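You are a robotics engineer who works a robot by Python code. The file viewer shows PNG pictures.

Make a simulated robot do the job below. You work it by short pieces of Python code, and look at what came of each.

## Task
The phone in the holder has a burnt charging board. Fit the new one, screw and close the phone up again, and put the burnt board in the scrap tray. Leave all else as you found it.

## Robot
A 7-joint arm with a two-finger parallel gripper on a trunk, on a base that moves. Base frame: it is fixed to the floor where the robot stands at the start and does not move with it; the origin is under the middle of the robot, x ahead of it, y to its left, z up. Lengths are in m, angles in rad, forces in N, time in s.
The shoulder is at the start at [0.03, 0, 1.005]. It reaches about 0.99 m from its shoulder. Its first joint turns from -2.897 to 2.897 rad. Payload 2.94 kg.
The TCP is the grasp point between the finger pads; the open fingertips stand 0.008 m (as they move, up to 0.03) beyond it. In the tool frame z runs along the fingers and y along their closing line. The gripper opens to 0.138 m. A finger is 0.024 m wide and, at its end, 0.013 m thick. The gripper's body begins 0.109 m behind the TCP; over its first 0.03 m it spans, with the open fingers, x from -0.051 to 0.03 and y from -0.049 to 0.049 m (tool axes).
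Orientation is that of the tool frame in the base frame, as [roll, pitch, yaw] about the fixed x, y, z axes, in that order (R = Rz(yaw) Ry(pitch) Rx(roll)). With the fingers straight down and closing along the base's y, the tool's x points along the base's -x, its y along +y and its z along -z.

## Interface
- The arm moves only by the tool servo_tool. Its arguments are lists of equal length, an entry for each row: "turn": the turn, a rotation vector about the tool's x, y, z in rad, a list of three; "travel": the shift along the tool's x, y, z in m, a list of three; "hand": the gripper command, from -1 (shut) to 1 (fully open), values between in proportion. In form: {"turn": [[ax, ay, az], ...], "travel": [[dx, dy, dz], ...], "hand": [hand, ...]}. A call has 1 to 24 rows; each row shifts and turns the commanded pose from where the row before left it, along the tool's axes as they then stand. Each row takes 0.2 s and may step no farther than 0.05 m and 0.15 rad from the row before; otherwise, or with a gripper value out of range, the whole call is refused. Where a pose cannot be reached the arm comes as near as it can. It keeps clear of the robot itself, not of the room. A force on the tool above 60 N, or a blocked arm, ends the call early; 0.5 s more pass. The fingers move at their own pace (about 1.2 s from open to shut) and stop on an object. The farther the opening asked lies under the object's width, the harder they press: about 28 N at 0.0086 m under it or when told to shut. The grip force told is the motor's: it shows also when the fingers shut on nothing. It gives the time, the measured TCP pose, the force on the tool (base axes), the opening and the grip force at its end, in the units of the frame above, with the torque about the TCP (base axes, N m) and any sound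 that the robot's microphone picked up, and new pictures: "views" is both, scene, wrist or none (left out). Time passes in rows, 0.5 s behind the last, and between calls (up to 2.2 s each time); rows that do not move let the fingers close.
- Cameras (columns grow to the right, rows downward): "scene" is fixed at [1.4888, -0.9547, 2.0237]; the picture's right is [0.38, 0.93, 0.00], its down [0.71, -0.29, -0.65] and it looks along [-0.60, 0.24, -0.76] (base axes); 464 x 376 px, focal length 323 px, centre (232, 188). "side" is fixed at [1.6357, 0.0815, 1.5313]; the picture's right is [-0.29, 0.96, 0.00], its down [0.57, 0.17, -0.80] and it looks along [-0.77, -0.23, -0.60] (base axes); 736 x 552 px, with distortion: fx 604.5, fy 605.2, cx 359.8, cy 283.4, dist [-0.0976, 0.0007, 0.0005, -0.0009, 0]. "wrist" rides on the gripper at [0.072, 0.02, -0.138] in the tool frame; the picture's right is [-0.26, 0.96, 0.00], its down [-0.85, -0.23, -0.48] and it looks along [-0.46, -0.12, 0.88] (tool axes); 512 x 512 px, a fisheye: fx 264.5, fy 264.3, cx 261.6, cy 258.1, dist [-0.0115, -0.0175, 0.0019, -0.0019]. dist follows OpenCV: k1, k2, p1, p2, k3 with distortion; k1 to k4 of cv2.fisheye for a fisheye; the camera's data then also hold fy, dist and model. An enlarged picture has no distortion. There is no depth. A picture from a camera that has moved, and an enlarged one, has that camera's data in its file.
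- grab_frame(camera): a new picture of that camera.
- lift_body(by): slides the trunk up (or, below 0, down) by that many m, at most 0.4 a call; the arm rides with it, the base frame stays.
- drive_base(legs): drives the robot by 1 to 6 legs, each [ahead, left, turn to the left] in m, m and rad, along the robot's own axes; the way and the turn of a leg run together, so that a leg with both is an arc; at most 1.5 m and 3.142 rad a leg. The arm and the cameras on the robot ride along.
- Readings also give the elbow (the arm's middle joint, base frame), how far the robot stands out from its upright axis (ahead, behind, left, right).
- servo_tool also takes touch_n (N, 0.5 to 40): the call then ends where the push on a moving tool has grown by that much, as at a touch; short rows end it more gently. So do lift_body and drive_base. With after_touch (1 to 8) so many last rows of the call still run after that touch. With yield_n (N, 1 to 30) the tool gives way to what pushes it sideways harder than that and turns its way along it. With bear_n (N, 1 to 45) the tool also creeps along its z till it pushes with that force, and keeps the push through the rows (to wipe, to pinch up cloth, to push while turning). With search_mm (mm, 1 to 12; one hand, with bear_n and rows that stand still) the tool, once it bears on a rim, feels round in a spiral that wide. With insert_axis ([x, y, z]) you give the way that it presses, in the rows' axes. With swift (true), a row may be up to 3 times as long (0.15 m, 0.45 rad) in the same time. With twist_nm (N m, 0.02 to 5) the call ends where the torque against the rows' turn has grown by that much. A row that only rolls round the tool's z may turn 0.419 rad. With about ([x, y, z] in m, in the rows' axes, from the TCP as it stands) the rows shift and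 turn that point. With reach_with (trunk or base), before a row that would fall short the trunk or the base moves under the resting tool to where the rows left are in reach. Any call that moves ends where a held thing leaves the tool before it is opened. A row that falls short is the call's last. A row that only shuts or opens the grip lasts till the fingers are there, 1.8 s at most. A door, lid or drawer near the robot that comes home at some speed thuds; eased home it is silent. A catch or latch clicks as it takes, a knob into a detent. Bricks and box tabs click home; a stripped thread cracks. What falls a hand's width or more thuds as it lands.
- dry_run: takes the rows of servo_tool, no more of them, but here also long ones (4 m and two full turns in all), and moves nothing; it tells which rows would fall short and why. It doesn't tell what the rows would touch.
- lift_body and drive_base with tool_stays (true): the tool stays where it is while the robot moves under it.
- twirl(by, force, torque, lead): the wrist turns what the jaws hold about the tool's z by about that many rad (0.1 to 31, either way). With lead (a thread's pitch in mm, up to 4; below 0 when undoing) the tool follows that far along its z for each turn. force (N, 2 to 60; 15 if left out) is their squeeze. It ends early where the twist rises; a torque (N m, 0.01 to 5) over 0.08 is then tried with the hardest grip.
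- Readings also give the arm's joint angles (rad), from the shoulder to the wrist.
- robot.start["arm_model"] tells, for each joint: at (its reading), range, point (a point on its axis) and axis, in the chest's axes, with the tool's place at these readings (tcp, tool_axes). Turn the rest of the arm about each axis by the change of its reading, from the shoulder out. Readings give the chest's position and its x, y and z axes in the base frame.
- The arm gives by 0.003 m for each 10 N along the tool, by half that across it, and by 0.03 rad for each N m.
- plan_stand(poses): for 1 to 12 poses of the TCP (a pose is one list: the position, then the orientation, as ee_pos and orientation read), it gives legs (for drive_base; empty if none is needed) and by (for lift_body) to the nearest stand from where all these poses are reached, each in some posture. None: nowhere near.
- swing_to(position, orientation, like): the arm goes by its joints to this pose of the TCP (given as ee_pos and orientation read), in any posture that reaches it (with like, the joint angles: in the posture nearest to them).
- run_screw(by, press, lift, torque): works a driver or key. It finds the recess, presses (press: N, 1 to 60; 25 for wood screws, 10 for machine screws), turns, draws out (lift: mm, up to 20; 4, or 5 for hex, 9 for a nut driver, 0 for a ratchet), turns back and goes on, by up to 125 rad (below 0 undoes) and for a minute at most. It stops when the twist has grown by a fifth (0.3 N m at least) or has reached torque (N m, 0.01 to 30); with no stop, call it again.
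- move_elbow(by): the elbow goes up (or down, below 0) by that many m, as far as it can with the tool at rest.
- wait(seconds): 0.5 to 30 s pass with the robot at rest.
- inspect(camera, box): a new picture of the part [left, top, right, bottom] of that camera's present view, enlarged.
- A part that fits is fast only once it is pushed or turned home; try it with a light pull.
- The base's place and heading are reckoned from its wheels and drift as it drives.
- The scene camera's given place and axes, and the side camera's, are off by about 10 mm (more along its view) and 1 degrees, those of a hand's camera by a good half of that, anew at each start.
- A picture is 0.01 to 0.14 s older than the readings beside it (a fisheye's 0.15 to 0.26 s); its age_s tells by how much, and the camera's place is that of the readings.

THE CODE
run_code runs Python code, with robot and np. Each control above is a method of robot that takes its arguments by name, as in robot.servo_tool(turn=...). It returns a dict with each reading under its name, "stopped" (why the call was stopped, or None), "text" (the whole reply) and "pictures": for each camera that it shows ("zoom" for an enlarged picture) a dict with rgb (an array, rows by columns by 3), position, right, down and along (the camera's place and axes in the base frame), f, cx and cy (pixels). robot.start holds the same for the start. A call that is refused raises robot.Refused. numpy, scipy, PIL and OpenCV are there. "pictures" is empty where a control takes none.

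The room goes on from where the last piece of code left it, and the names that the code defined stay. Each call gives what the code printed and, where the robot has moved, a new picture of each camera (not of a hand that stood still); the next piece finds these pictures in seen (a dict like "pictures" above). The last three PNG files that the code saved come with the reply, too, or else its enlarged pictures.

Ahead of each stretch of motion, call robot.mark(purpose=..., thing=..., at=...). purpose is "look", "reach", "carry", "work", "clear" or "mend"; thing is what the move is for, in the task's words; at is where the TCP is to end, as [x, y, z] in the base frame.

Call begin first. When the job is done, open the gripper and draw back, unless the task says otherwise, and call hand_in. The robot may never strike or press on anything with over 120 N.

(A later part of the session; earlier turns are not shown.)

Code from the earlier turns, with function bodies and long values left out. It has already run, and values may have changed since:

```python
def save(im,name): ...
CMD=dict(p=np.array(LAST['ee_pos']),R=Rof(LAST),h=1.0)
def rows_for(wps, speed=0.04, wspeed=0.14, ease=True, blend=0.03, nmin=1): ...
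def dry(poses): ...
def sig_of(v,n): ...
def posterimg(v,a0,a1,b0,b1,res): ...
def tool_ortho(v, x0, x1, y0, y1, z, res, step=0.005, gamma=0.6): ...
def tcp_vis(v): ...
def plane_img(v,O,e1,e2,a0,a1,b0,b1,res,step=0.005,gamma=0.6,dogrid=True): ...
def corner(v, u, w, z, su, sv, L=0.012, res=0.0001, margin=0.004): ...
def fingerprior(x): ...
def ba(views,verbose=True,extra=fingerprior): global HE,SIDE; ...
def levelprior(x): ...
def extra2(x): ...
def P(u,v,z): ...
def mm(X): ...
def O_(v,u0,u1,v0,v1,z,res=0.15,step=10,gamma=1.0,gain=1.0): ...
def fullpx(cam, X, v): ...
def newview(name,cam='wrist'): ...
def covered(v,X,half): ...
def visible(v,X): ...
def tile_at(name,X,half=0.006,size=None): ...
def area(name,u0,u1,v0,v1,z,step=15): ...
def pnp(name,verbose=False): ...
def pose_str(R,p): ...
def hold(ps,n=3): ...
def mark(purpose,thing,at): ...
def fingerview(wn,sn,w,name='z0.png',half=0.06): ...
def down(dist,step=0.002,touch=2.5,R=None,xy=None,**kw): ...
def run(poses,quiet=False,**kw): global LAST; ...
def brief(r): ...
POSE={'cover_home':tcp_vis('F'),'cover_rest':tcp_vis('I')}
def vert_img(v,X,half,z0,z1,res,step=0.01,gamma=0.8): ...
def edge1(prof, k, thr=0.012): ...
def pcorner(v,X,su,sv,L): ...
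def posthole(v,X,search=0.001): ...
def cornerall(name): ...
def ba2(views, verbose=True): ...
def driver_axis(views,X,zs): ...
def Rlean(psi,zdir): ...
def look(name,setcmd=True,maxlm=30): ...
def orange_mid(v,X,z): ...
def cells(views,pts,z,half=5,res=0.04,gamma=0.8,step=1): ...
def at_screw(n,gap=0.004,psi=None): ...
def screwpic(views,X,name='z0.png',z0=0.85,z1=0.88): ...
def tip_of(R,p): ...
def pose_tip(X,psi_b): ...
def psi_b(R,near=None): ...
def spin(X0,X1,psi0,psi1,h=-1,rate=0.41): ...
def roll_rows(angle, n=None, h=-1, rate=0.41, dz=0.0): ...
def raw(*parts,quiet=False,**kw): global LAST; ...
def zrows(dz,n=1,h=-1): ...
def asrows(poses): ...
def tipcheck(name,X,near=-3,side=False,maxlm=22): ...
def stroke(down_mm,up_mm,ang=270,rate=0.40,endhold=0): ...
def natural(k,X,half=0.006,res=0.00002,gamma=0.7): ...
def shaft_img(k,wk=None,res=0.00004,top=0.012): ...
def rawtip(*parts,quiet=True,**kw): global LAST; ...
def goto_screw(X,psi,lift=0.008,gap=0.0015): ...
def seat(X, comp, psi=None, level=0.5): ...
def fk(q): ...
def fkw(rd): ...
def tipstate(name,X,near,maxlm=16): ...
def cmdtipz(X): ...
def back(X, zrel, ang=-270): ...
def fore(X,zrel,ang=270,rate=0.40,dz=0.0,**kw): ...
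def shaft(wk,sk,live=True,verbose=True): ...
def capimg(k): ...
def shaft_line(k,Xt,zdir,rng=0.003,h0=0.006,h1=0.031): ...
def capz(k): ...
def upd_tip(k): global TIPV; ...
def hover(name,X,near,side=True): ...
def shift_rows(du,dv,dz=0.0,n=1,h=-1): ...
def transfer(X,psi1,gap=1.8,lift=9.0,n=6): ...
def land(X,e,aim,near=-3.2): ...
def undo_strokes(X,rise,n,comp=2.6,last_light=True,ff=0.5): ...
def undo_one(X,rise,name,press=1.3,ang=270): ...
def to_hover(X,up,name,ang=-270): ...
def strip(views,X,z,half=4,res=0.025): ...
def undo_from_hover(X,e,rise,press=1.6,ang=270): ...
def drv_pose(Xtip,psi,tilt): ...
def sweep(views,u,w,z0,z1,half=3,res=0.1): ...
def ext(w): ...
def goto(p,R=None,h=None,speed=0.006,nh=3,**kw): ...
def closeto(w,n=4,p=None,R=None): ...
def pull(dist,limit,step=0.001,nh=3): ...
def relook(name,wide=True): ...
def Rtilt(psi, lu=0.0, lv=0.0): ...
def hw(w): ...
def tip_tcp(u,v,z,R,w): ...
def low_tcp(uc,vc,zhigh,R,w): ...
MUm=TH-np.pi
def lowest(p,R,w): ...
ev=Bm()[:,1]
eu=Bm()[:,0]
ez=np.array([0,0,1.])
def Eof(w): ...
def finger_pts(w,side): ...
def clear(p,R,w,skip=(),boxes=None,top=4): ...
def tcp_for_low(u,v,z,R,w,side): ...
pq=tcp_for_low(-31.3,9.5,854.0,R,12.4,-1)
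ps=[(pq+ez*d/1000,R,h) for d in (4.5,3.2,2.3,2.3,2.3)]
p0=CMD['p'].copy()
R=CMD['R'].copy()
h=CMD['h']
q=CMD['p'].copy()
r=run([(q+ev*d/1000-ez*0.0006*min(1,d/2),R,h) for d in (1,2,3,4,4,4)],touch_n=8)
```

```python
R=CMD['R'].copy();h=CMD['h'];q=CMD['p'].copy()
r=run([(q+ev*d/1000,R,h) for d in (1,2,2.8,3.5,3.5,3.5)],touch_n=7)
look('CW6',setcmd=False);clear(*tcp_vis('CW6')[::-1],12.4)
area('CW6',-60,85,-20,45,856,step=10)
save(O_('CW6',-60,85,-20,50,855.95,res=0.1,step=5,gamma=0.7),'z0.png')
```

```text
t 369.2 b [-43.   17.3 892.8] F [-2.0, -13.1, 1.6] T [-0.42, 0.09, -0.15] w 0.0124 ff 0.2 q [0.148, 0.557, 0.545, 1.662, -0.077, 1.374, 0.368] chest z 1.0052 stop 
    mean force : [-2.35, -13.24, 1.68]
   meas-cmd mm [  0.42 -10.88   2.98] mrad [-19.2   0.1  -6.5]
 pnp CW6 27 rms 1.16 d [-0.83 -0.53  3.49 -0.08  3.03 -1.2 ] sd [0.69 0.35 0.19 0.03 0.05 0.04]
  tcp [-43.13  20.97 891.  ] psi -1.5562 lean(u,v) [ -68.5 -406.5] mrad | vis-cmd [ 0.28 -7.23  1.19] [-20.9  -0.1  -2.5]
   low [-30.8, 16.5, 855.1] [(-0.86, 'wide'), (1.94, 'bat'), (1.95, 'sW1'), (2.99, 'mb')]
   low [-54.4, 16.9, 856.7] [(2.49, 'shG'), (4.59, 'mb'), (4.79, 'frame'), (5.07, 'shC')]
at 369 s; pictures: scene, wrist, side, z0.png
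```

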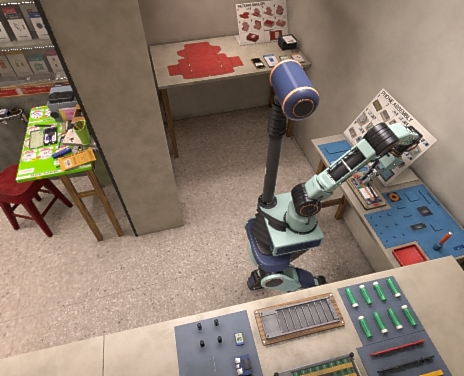

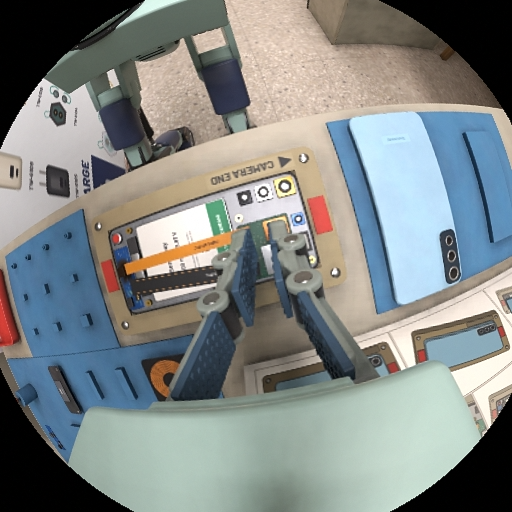

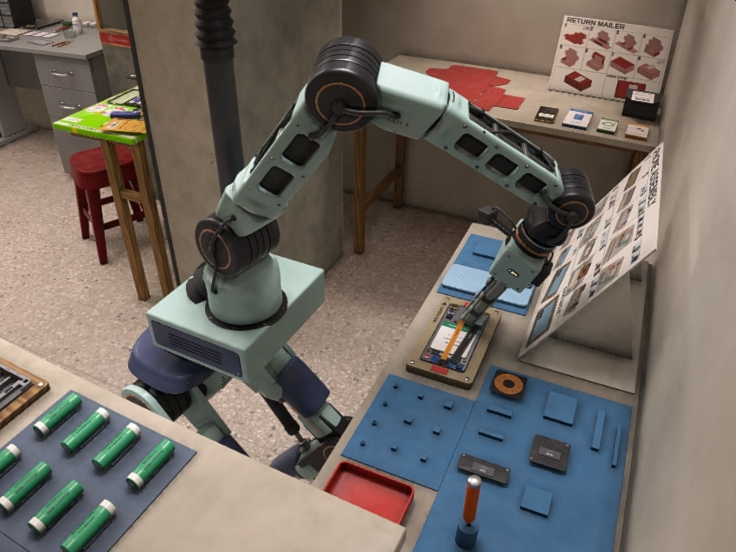

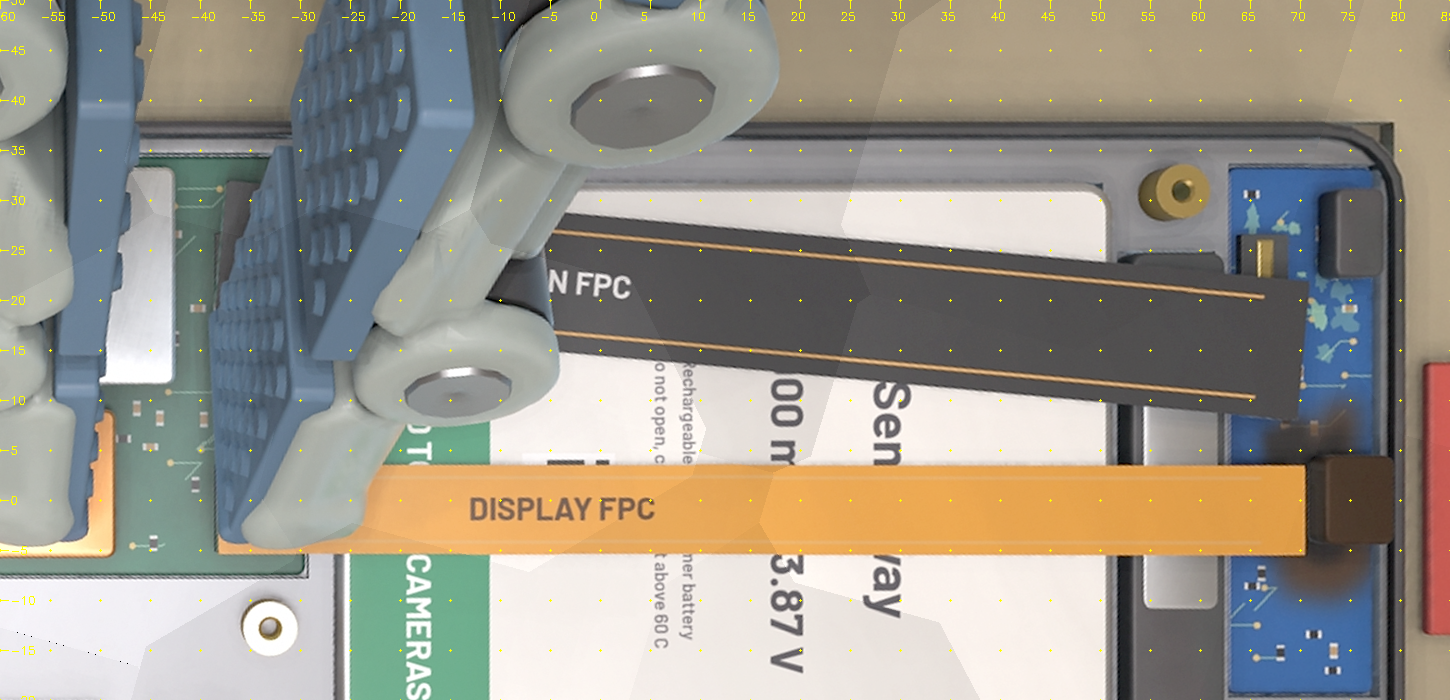

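```python
R=CMD['R'].copy();h=CMD['h'];q=CMD['p'].copy()
r=run([(q+ev*d/1000-ez*0.0006*min(1,d/3),R,h) for d in (1,2,3,4,5,5,5)],touch_n=7)
look('CW7',setcmd=False);clear(*tcp_vis('CW7')[::-1],12.4)
area('CW7',-60,85,-20,50,856,step=10)
save(O_('CW7',-60,85,-20,55,855.95,res=0.1,step=5,gamma=0.7),'z0.png')
```

```text
t 370.9 b [-43.2  24.4 893. ] F [1.0, 2.1, 3.4] T [0.07, -0.04, 0.01] w 0.0124 ff 0.0 q [0.145, 0.571, 0.541, 1.635, -0.077, 1.393, 0.368] chest z 1.0056 stop stopped in row 6: the force on the tool changed by as much as was asked; the commanded pose now lies on the ro
   meas-cmd mm [ 0.17 -3.84  3.18] mrad [-31.2   2.7  -8.7]
 pnp CW7 29 rms 1.13 d [ 0.76 -0.37  1.53  0.77  3.07 -0.34] sd [0.64 0.34 0.18 0.03 0.05 0.04]
  tcp [-42.53  27.76 892.15] psi -1.5600 lean(u,v) [ -72.  -415.5] mrad | vis-cmd [ 0.89 -0.44  2.33] [-31.2   1.8  -7.1]
   low [-30.3, 22.9, 856.3] [(0.31, 'wide'), (2.38, 'bat'), (3.15, 'sW1'), (4.16, 'mb')]
   low [-53.8, 23.4, 857.9] [(3.7, 'shG'), (5.8, 'mb'), (6.0, 'frame'), (8.93, 'shC')]
at 371 s; pictures: scene, wrist, side, z0.png
```

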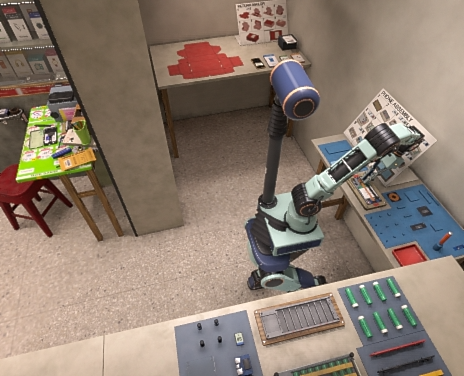

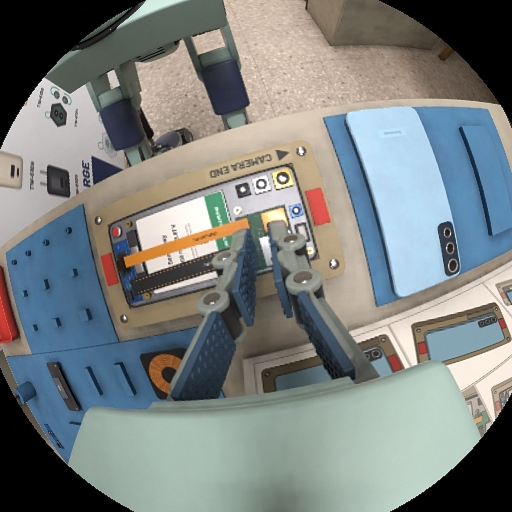

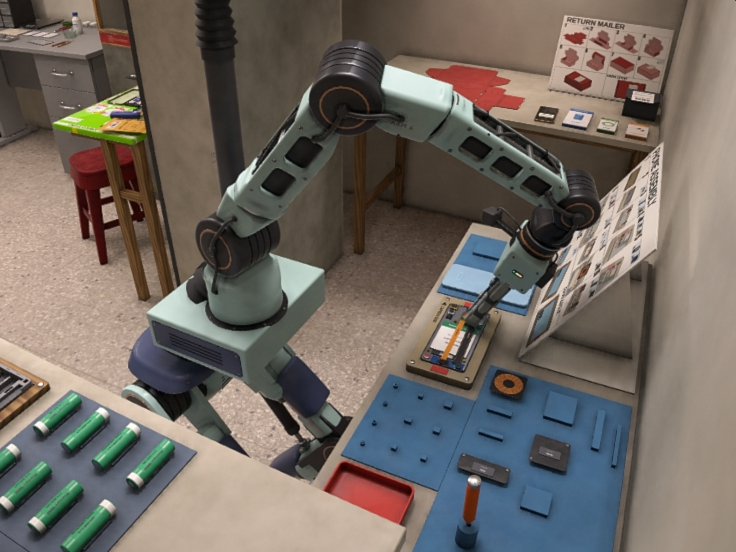

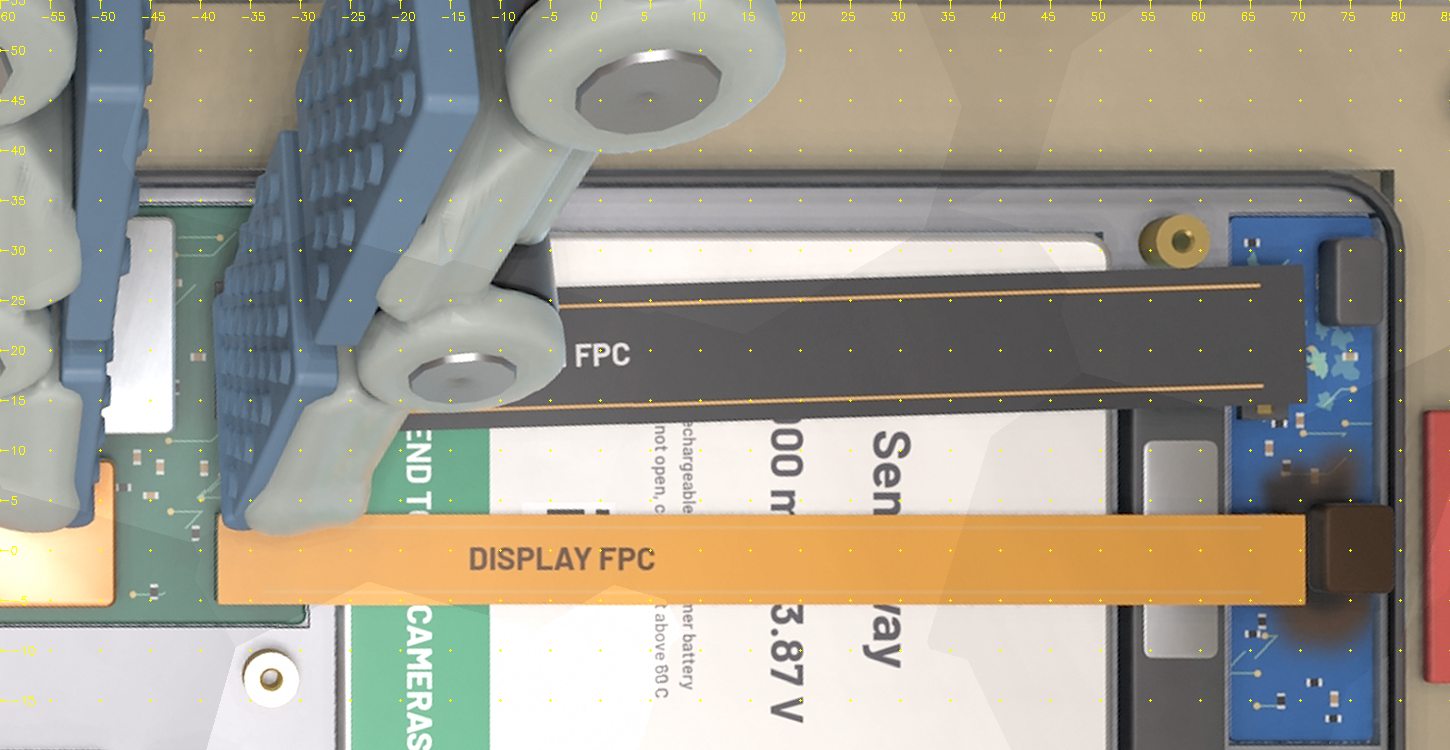

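```python
def finger_pts(w,side):
    d=np.r_[0,0.1,0.3,np.arange(0.6,12.7,0.4),12.85,13]
    hy=np.where(d<3.2,3.2-np.sqrt(np.maximum(0,3.2**2-(3.2-d)**2)),np.where(d>7.7,5.3-np.sqrt(np.maximum(0,5.3**2-(d-7.7)**2)),0))
    x=np.r_[-12.3,-12.2,-12.0,np.arange(-11.6,11.7,0.4),12.0,12.2,12.3]
    hx=np.where(abs(x)>9.8,2.5-np.sqrt(np.maximum(0,6.25-(abs(x)-9.8)**2)),0)
    X,D=np.meshgrid(x,d);H=np.maximum(np.hypot(*np.meshgrid(hx,hy)),0.75*(hx[None]+hy[:,None]))
    pts=[np.c_[X.ravel(),D.ravel(),H.ravel()]]
    edge=(abs(X)>12.25)|(D<0.05)|(D>12.95)
    for k in np.arange(0.5,8,0.5): pts.append(np.c_[X[edge],D[edge],H[edge]+k])
    q=np.vstack(pts);return np.c_[q[:,0],side*(w/2+q[:,1]),Eof(w)+0.15-q[:,2]]
clear(*tcp_vis('CW7')[::-1],12.4);clear(*tcp_vis('MA10')[::-1],56.1)
Rw=Rtilt(MUm,0.29,0)
pw=tcp_for_low(-35.8,0,852.8,Rw,16.5,1);b=mm(pw);pw=P(b[0],13.8+8.25,b[2]);print(mm(pw));clear(pw,Rw,16.5,top=6)
R0,p0=tcp_vis('CW7');CMD.update(p=p0-ez*0.001,R=R0);p0=CMD['p'].copy()
hov=pw+ez*0.008-eu*0.003
mark('mend','wide cable',pw)
ps=[(p0+ez*0.004,R0,hw(12.4))]
sv=dict(CMD);CMD.update(p=ps[-1][0])
ps+=rows_for([(p0+ez*0.014,R0,hw(12.4)),(hov+ez*0.007,Rw,hw(16.5)),(hov,Rw,hw(16.5))],speed=0.012,blend=0.005)
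CMD.update(sv)
print(len(ps),[round(lowest(p,R,(h+1)*69),1) for p,R,h in ps]);dry(ps)
r=run(hold(ps,2))
look('CW8');clear(CMD['p'],CMD['R'],16.5)
area('CW8',-60,85,-20,45,856,step=10)
save(O_('CW8',-70,85,-20,55,855.95,res=0.1,step=5,gamma=0.7),'z0.png')
```

```text
low [-30.3, 23.2, 855.9] [(-0.03, 'wide'), (2.16, 'bat'), (2.81, 'sW1'), (3.82, 'mb')]
   low [-53.8, 23.7, 857.6] [(3.36, 'shG'), (5.46, 'mb'), (5.66, 'frame'), (8.78, 'shC')]
   low [-32.8, -26.3, 853.5] [(0.29, 'bat'), (0.43, 'cam3'), (1.56, 'frame'), (2.93, 'M1')]
   low [-33.0, 40.6, 853.5] [(1.71, 'rimP'), (3.39, 'frame'), (4.81, 'mb'), (7.04, 'bat')]
[-35.68  22.05 888.75]
   low [-35.8, 10.4, 852.8] [(-1.36, 'narrow'), (-0.7, 'wide'), (-0.05, 'sN1'), (0.14, 'sW1'), (0.32, 'bat'), (0.7, 'mb')]
   low [-35.8, 33.7, 852.8] [(0.1, 'rimP'), (0.7, 'mb'), (0.9, 'frame'), (0.99, 'bat'), (3.5, 'wide'), (3.72, 'sW1')]
17 [np.float64(858.9), np.float64(864.5), np.float64(868.3), np.float64(868.8), np.float64(868.5), np.float64(868.3), np.float64(868.2), np.float64(868.3), np.float64(868.6), np.float64(869.0), np.float64(868.6), np.float64(867.9), np.float64(867.5), np.float64(867.2), np.float64(867.1), np.float64(864.2), np.float64(860.8)]
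every row is in reach
t 374.9 b [-39.3  15.2 897.8] F [0.5, 0.3, -0.7] T [0.01, -0.02, -0.02] w 0.0157 ff 0.1 q [-0.323, 0.293, 0.23, 1.929, -0.367, 1.098, 2.271] chest z 1.0056 stop 
    mean force : [-0.08, 0.2, -0.32]
   meas-cmd mm [-0.66 -6.81  1.05] mrad [ 5.4 -3.   2.8]
 pnp CW8 23 rms 0.84 d [ 0.73 -2.81  2.43 -1.33  2.29 -0.39] sd [0.53 0.33 0.32 0.03 0.05 0.03]
  tcp [-41.13  17.31 896.91] psi -3.1378 lean(u,v) [291.    7.4] mrad | vis-cmd [-2.45 -4.74  0.16] [ 6.1 -5.3  5.7]
   low [-41.0, 1.5, 860.9] [(5.49, 'narrow'), (7.96, 'wide'), (8.0, 'sN1'), (8.33, 'shG')]
   low [-41.1, 28.8, 861.0] [(5.96, 'wide'), (6.9, 'shG'), (8.37, 'sW1'), (8.5, 'rimP')]
at 375 s; pictures: scene, wrist, side, z0.png
```

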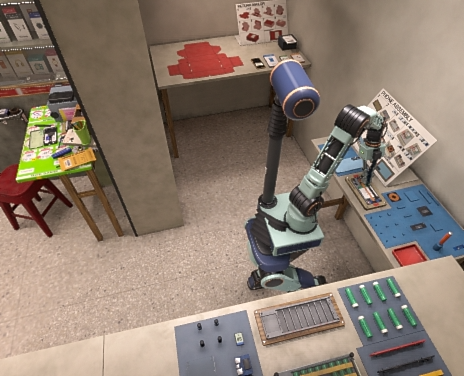

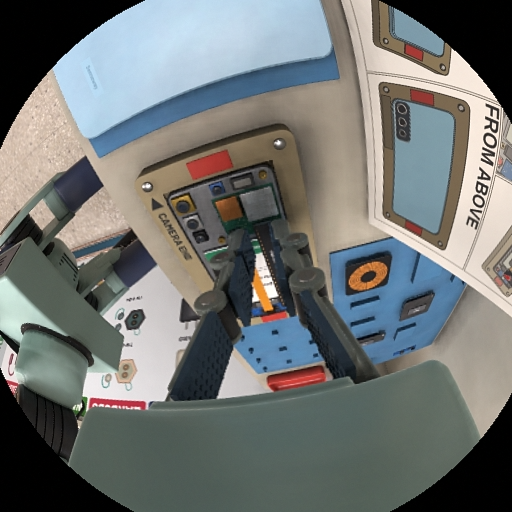

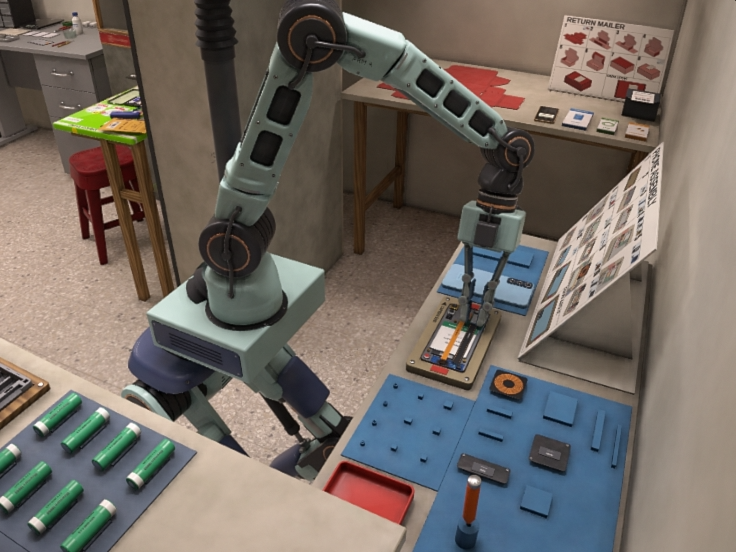

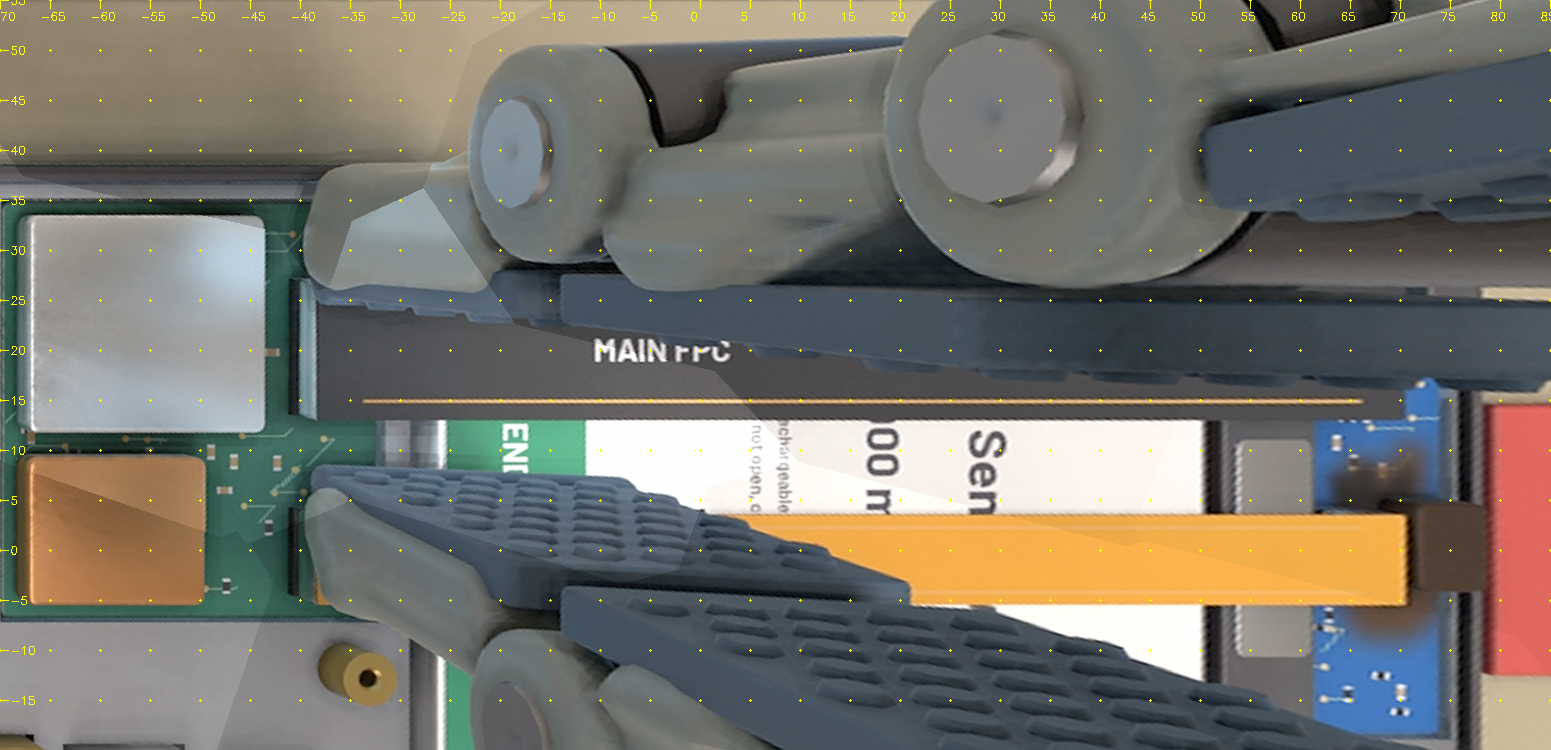

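```python
R=CMD['R'].copy();h=CMD['h']
b=mm(tcp_for_low(-35.8,0,852.8,R,15.7,1));pw=P(b[0],21.45,b[2]);print(mm(pw))
pre=pw+ez*0.004-eu*0.0025
ps=[(pre+ez*d/1000,R,h) for d in (2.5,0.8,0,0,0)]
r=run(ps,touch_n=3)
look('CW9');clear(CMD['p'],CMD['R'],15.7);clear(CMD['p']-ez*0.004+eu*0.0025,CMD['R'],15.7,top=6)
save(natural('CW9',P(-36,17,856),half=0.025,res=0.00006),'z0.png')
```

```text
[-35.78  21.45 888.62]
t 376.1 b [-36.9  21.1 892.8] F [0.3, 0.9, -0.1] T [0.01, 0.02, 0.02] w 0.0157 ff 0.1 q [-0.319, 0.307, 0.227, 1.925, -0.372, 1.087, 2.265] chest z 1.0056 stop 
    mean force : [0.07, 0.11, -0.18]
   meas-cmd mm [ 1.39 -0.37  0.18] mrad [-1.7  2.3 -1.1]
 pnp CW9 23 rms 0.92 d [ 0.76 -2.24  1.6  -2.06  0.22 -0.37] sd [0.5  0.33 0.31 0.03 0.04 0.03]
  tcp [-38.99  20.74 892.45] psi -3.1369 lean(u,v) [290.7   6.1] mrad | vis-cmd [-0.71 -0.71 -0.17] [-1.5  0.3  0.4]
   low [-38.9, 5.3, 856.5] [(0.99, 'narrow'), (1.87, 'wide'), (3.4, 'sN1'), (3.61, 'shG')]
   low [-39.0, 31.7, 856.6] [(3.35, 'wide'), (3.46, 'shG'), (3.94, 'rimP'), (4.52, 'mb')]
   low [-36.4, 5.3, 852.5] [(-1.85, 'narrow'), (-0.46, 'sN1'), (-0.04, 'wide'), (0.22, 'bat'), (0.4, 'mb'), (0.45, 'sW1')]
   low [-36.5, 31.7, 852.6] [(-0.06, 'rimP'), (0.51, 'bat'), (0.52, 'mb'), (0.72, 'frame'), (1.93, 'wide'), (2.19, 'sW1')]
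at 376 s; pictures: scene, wrist, side, z0.png
```

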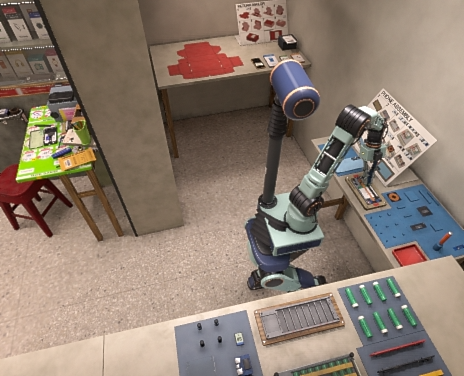

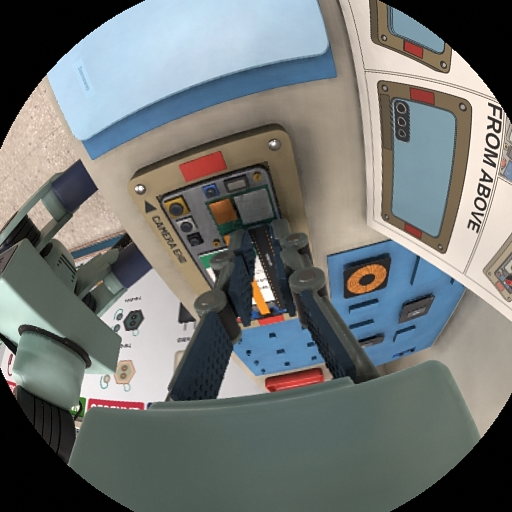

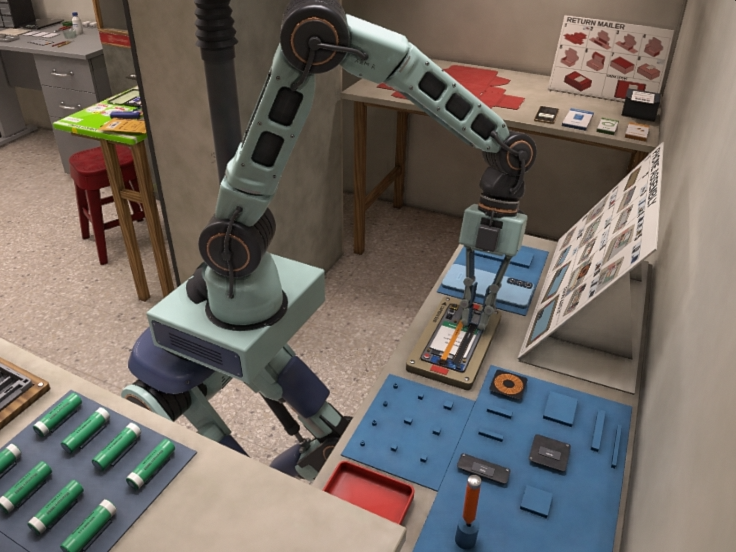

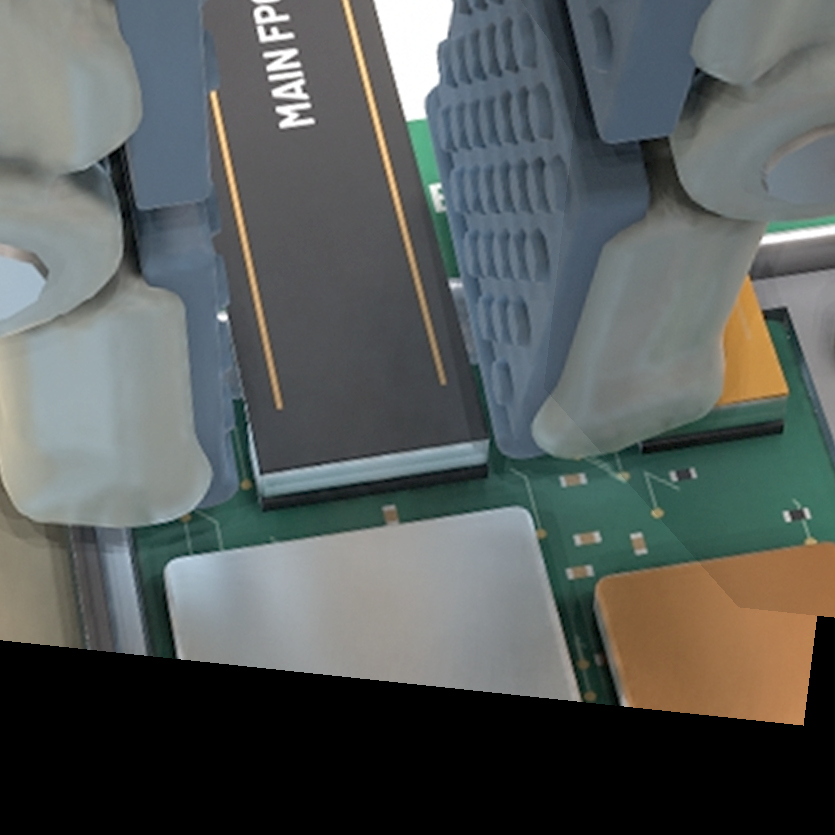

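```python
R=CMD['R'].copy();h=CMD['h'];p0=CMD['p'].copy()
ps=[(P(u,v,z),R,h) for u,v,z in ((-38.7,21.5,891.3),(-38.2,21.6,890.2),(-37.4,21.6,889.2),(-36.5,21.6,888.3),(-35.5,21.6,887.6),(-34.7,21.6,887.2),(-34.7,21.6,887.2),(-34.7,21.6,887.2))]
r=run(ps,touch_n=13)
look('CW10',setcmd=False);clear(*tcp_vis('CW10')[::-1],15.7,top=6)
area('CW10',-45,85,-10,30,856,step=10)
save(natural('CW10',P(-36,17,856),half=0.025,res=0.00006),'z0.png')
save(O_('CW10',-60,85,-20,45,855.95,res=0.1,step=5,gamma=0.7),'z1.png')
```

```text
t 377.9 b [-35.1  21.7 890.7] F [-5.5, 0.1, 3.4] T [0.0, 0.15, -0.06] w 0.0151 ff 0.0 q [-0.311, 0.309, 0.223, 1.932, -0.368, 1.072, 2.255] chest z 1.0056 stop 
    mean force : [-4.98, 0.06, 4.16]
   meas-cmd mm [-0.35  0.06  3.5 ] mrad [-0.2  7.  -0.5]
 pnp CW10 24 rms 0.80 d [ 0.79 -2.06  2.47 -1.58  0.64 -0.86] sd [0.46 0.29 0.28 0.02 0.04 0.03]
  tcp [-36.52  21.82 889.43] psi -3.1362 lean(u,v) [284.3   6.2] mrad | vis-cmd [-1.82  0.22  2.23] [-0.1  6.7  0.7]
   low [-36.6, 6.3, 853.5] [(-0.78, 'narrow'), (-0.73, 'wide'), (0.6, 'sW1'), (0.66, 'sN1'), (1.15, 'bat'), (1.38, 'mb')]
   low [-36.8, 32.8, 853.6] [(0.91, 'rimP'), (1.5, 'mb'), (1.7, 'frame'), (1.71, 'bat'), (3.06, 'wide'), (3.4, 'shG')]
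at 378 s; pictures: scene, wrist, side, z0.png, z1.png
```

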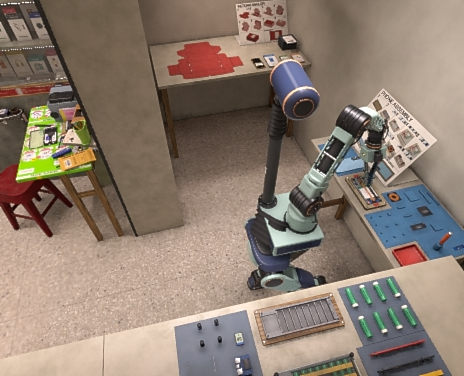

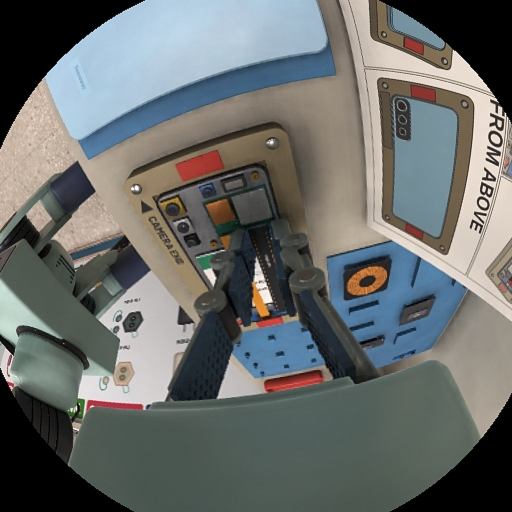

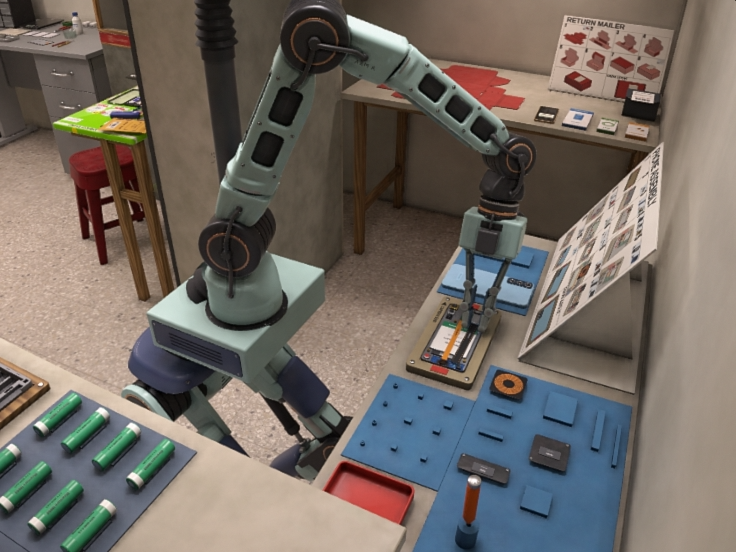

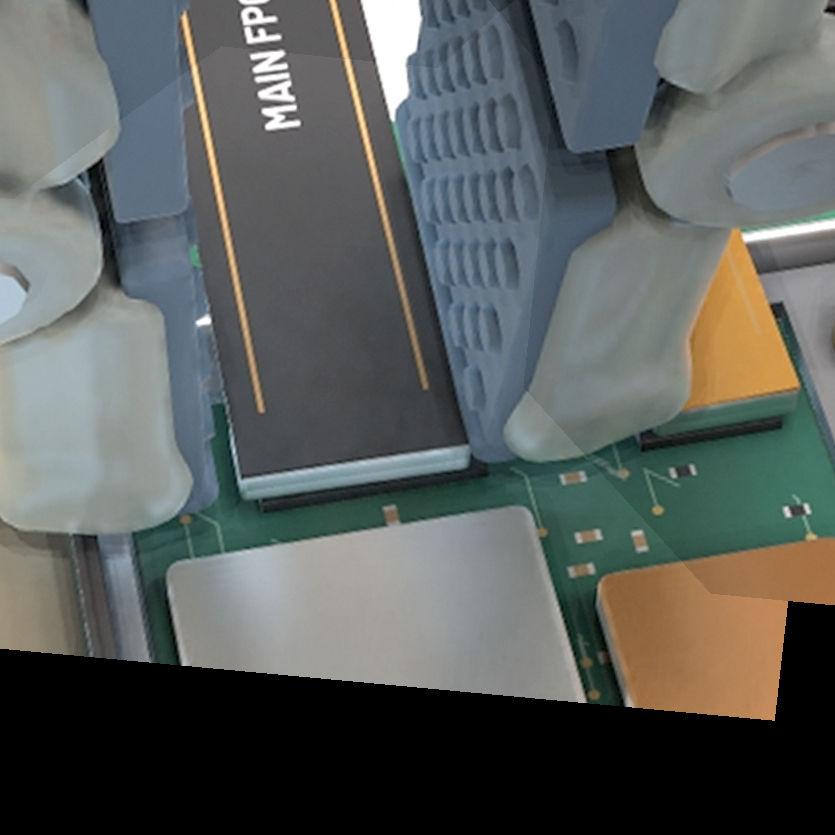

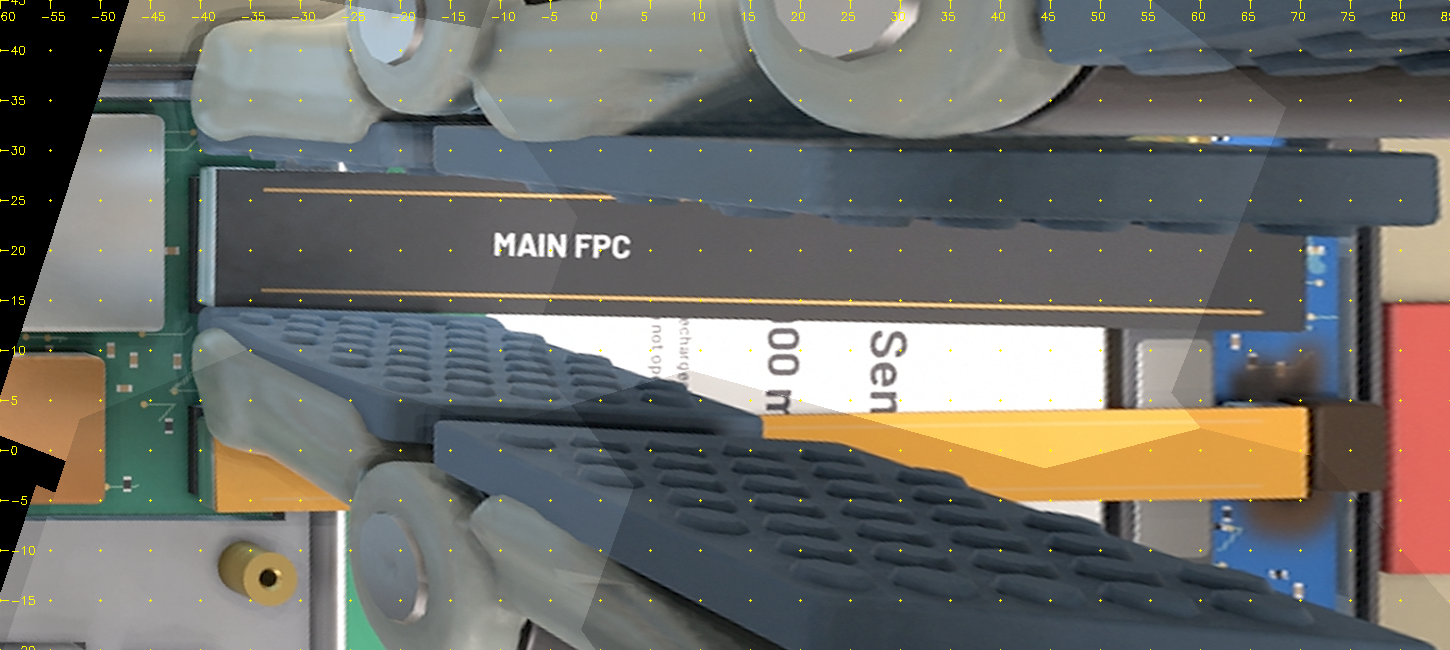

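```python
R=CMD['R'].copy();h=CMD['h'];p0=CMD['p'].copy()
ps=[(p0+eu*a/1000-ez*b/1000,R,h) for a,b in ((0.3,0.8),(0.6,1.6),(0.8,2.1),(0.8,2.1),(0.8,2.1))]
r=run(ps,touch_n=10)
look('CW11',setcmd=False);clear(*tcp_vis('CW11')[::-1],15.1,top=6)
save(natural('CW11',P(-36,17,856),half=0.025,res=0.00006),'z0.png')
```

```text
t 379.1 b [-33.9  22.3 888.6] F [-3.7, 0.9, 9.4] T [0.01, 0.12, -0.03] w 0.0151 ff 0.0 q [-0.311, 0.307, 0.222, 1.936, -0.37, 1.065, 2.257] chest z 1.0054 stop 
    mean force : [-4.33, 1.5, 8.94]
   meas-cmd mm [-0.04  0.73  3.5 ] mrad [ 4.6 10.  -2.1]
 pnp CW11 23 rms 0.81 d [-1.24 -1.65  2.64 -2.08  0.36 -0.21] sd [0.48 0.32 0.3  0.02 0.04 0.03]
  tcp [-35.95  21.67 888.75] psi -3.1369 lean(u,v) [283.4   9.2] mrad | vis-cmd [-2.05  0.07  3.65] [3.  7.6 0.9]
   low [-36.1, 6.6, 852.8] [(-1.08, 'wide'), (-0.92, 'narrow'), (-0.05, 'sW1'), (0.15, 'sN1'), (0.38, 'bat'), (0.71, 'mb')]
   low [-36.3, 32.5, 853.0] [(0.34, 'rimP'), (0.91, 'mb'), (0.93, 'bat'), (1.11, 'frame'), (2.66, 'wide'), (3.02, 'sW1')]
at 379 s; pictures: scene, wrist, side, z0.png
```

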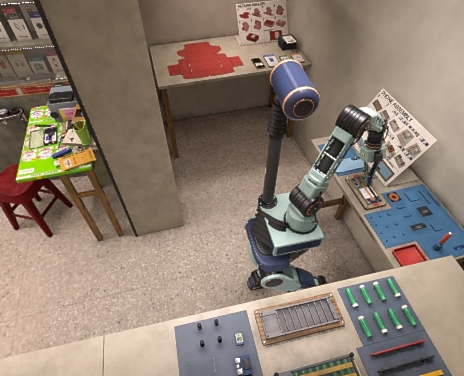

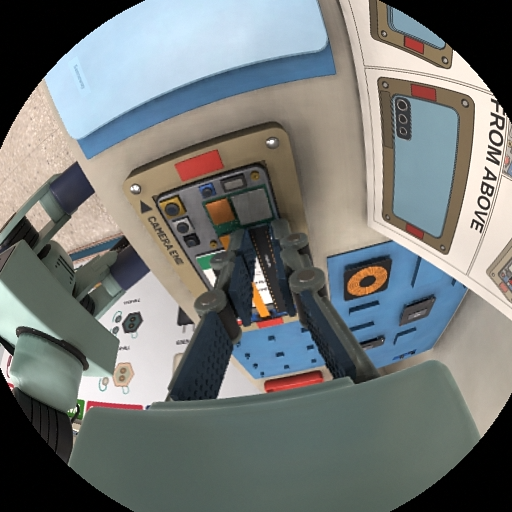

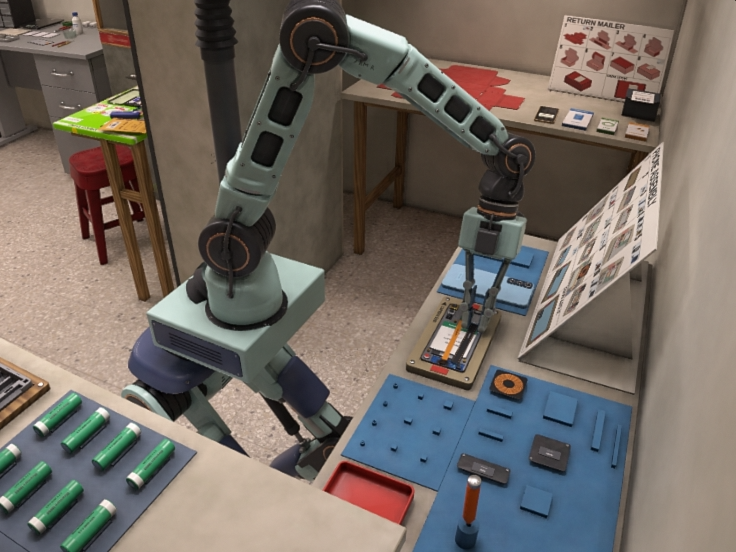

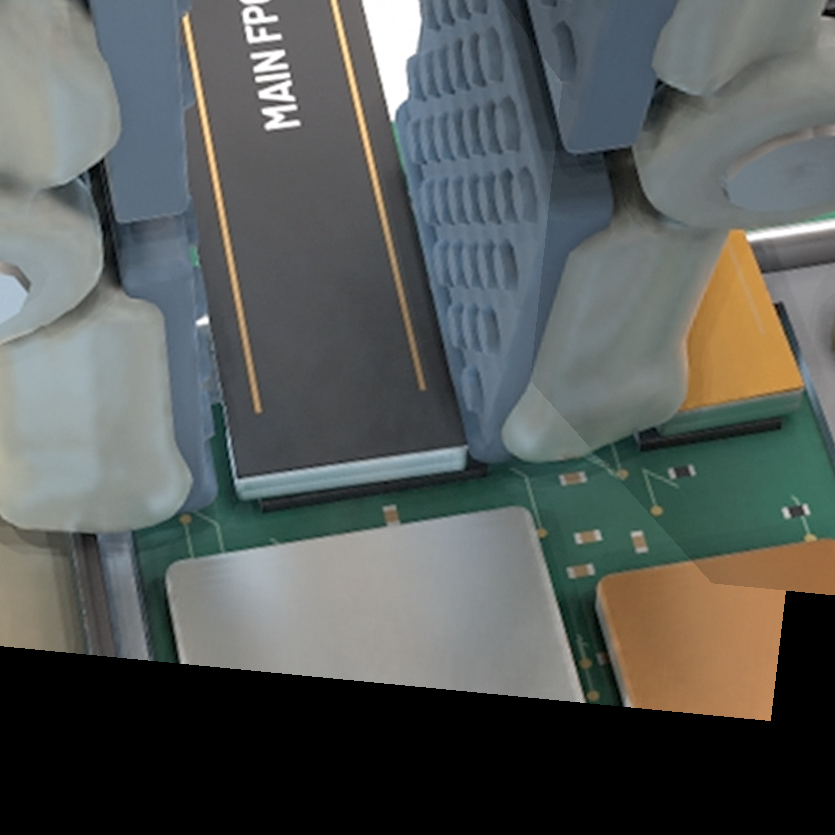

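```python
R=CMD['R'].copy();p0=CMD['p'].copy()
q=p0+ez*0.0014-eu*0.0012
r=run([(q,R,hw(7))]*4)
look('WIDE_home',setcmd=False);POSE['WIDE_home']=tcp_vis('WIDE_home');clear(*tcp_vis('WIDE_home')[::-1],r['width']*1000,top=6)
area('WIDE_home',-45,85,5,30,856,step=10)
a=natural('WIDE_home',P(-36,17,856),half=0.02,res=0.00006)
mark('work','wide cable',q+ez*0.010)
ps=[(q+ez*d/1000-eu*0.0006*min(1,d/2),R,hw(7)) for d in (1,2,3,4,5,6,7,8,9,10,10,10)]
r=run(ps,touch_n=22)
look('CW12',setcmd=False)
area('CW12',-45,85,-10,30,860,step=10)
save(np.hstack([a,natural('CW12',P(-36,17,860),half=0.02,res=0.00006)]),'z0.png')
newview('S_CW12','side');area('S_CW12',-45,85,-10,35,858,step=20)
save(natural('S_CW12',P(20,12,858),half=0.06,res=0.00012),'z1.png')
```

```text
t 380.2 b [-34.   22.  888.3] F [-2.7, -0.8, 4.3] T [-0.01, 0.15, -0.01] w 0.0142 ff 17.6 q [-0.312, 0.314, 0.222, 1.927, -0.368, 1.079, 2.251] chest z 1.0054 stop 
    mean force : [-2.27, -1.19, 4.71]
   meas-cmd mm [1.11 0.42 1.8 ] mrad [-8.1  5.  -0.9]
 pnp WIDE_home 25 rms 0.92 d [ 0.75 -1.27  3.22 -2.    0.4   0.23] sd [0.45 0.29 0.26 0.02 0.04 0.03]
  tcp [-35.99  21.34 888.44] psi -3.1326 lean(u,v) [286.7  -0.4] mrad | vis-cmd [-0.89 -0.26  1.94] [-7.5  4.2  2.1]
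   low [-36.1, 11.1, 852.7] [(-1.16, 'narrow'), (-1.0, 'wide'), (0.05, 'sW1'), (0.07, 'sN1'), (0.31, 'bat'), (0.62, 'mb')]
   low [-36.3, 36.1, 852.7] [(-0.05, 'rimP'), (0.36, 'bat'), (0.56, 'mb'), (0.75, 'frame'), (1.53, 'wide'), (1.84, 'sW1')]
t 382.8 b [-33.8  21.6 896.6] F [-0.6, 0.2, 0.6] T [-0.01, 0.0, -0.02] w 0.0142 ff 17.1 q [-0.314, 0.3, 0.222, 1.92, -0.365, 1.096, 2.255] chest z 1.0054 stop 
    mean force : [0.29, -0.17, -0.05]
    heard : pop, pop
   meas-cmd mm [1.86 0.04 0.1 ] mrad [-3.1  3.  -9.4]
 pnp CW12 26 rms 0.97 d [ 0.99 -2.01  3.23 -2.13  0.19  0.9 ] sd [0.49 0.31 0.29 0.03 0.04 0.03]
  tcp [-35.67  21.65 897.12] psi 3.1409 lean(u,v) [289.2   3.4] mrad | vis-cmd [0.03 0.05 0.62] [-1.2  1.6 -5.7]
at 383 s; pictures: scene, wrist, side, z0.png, z1.png
```

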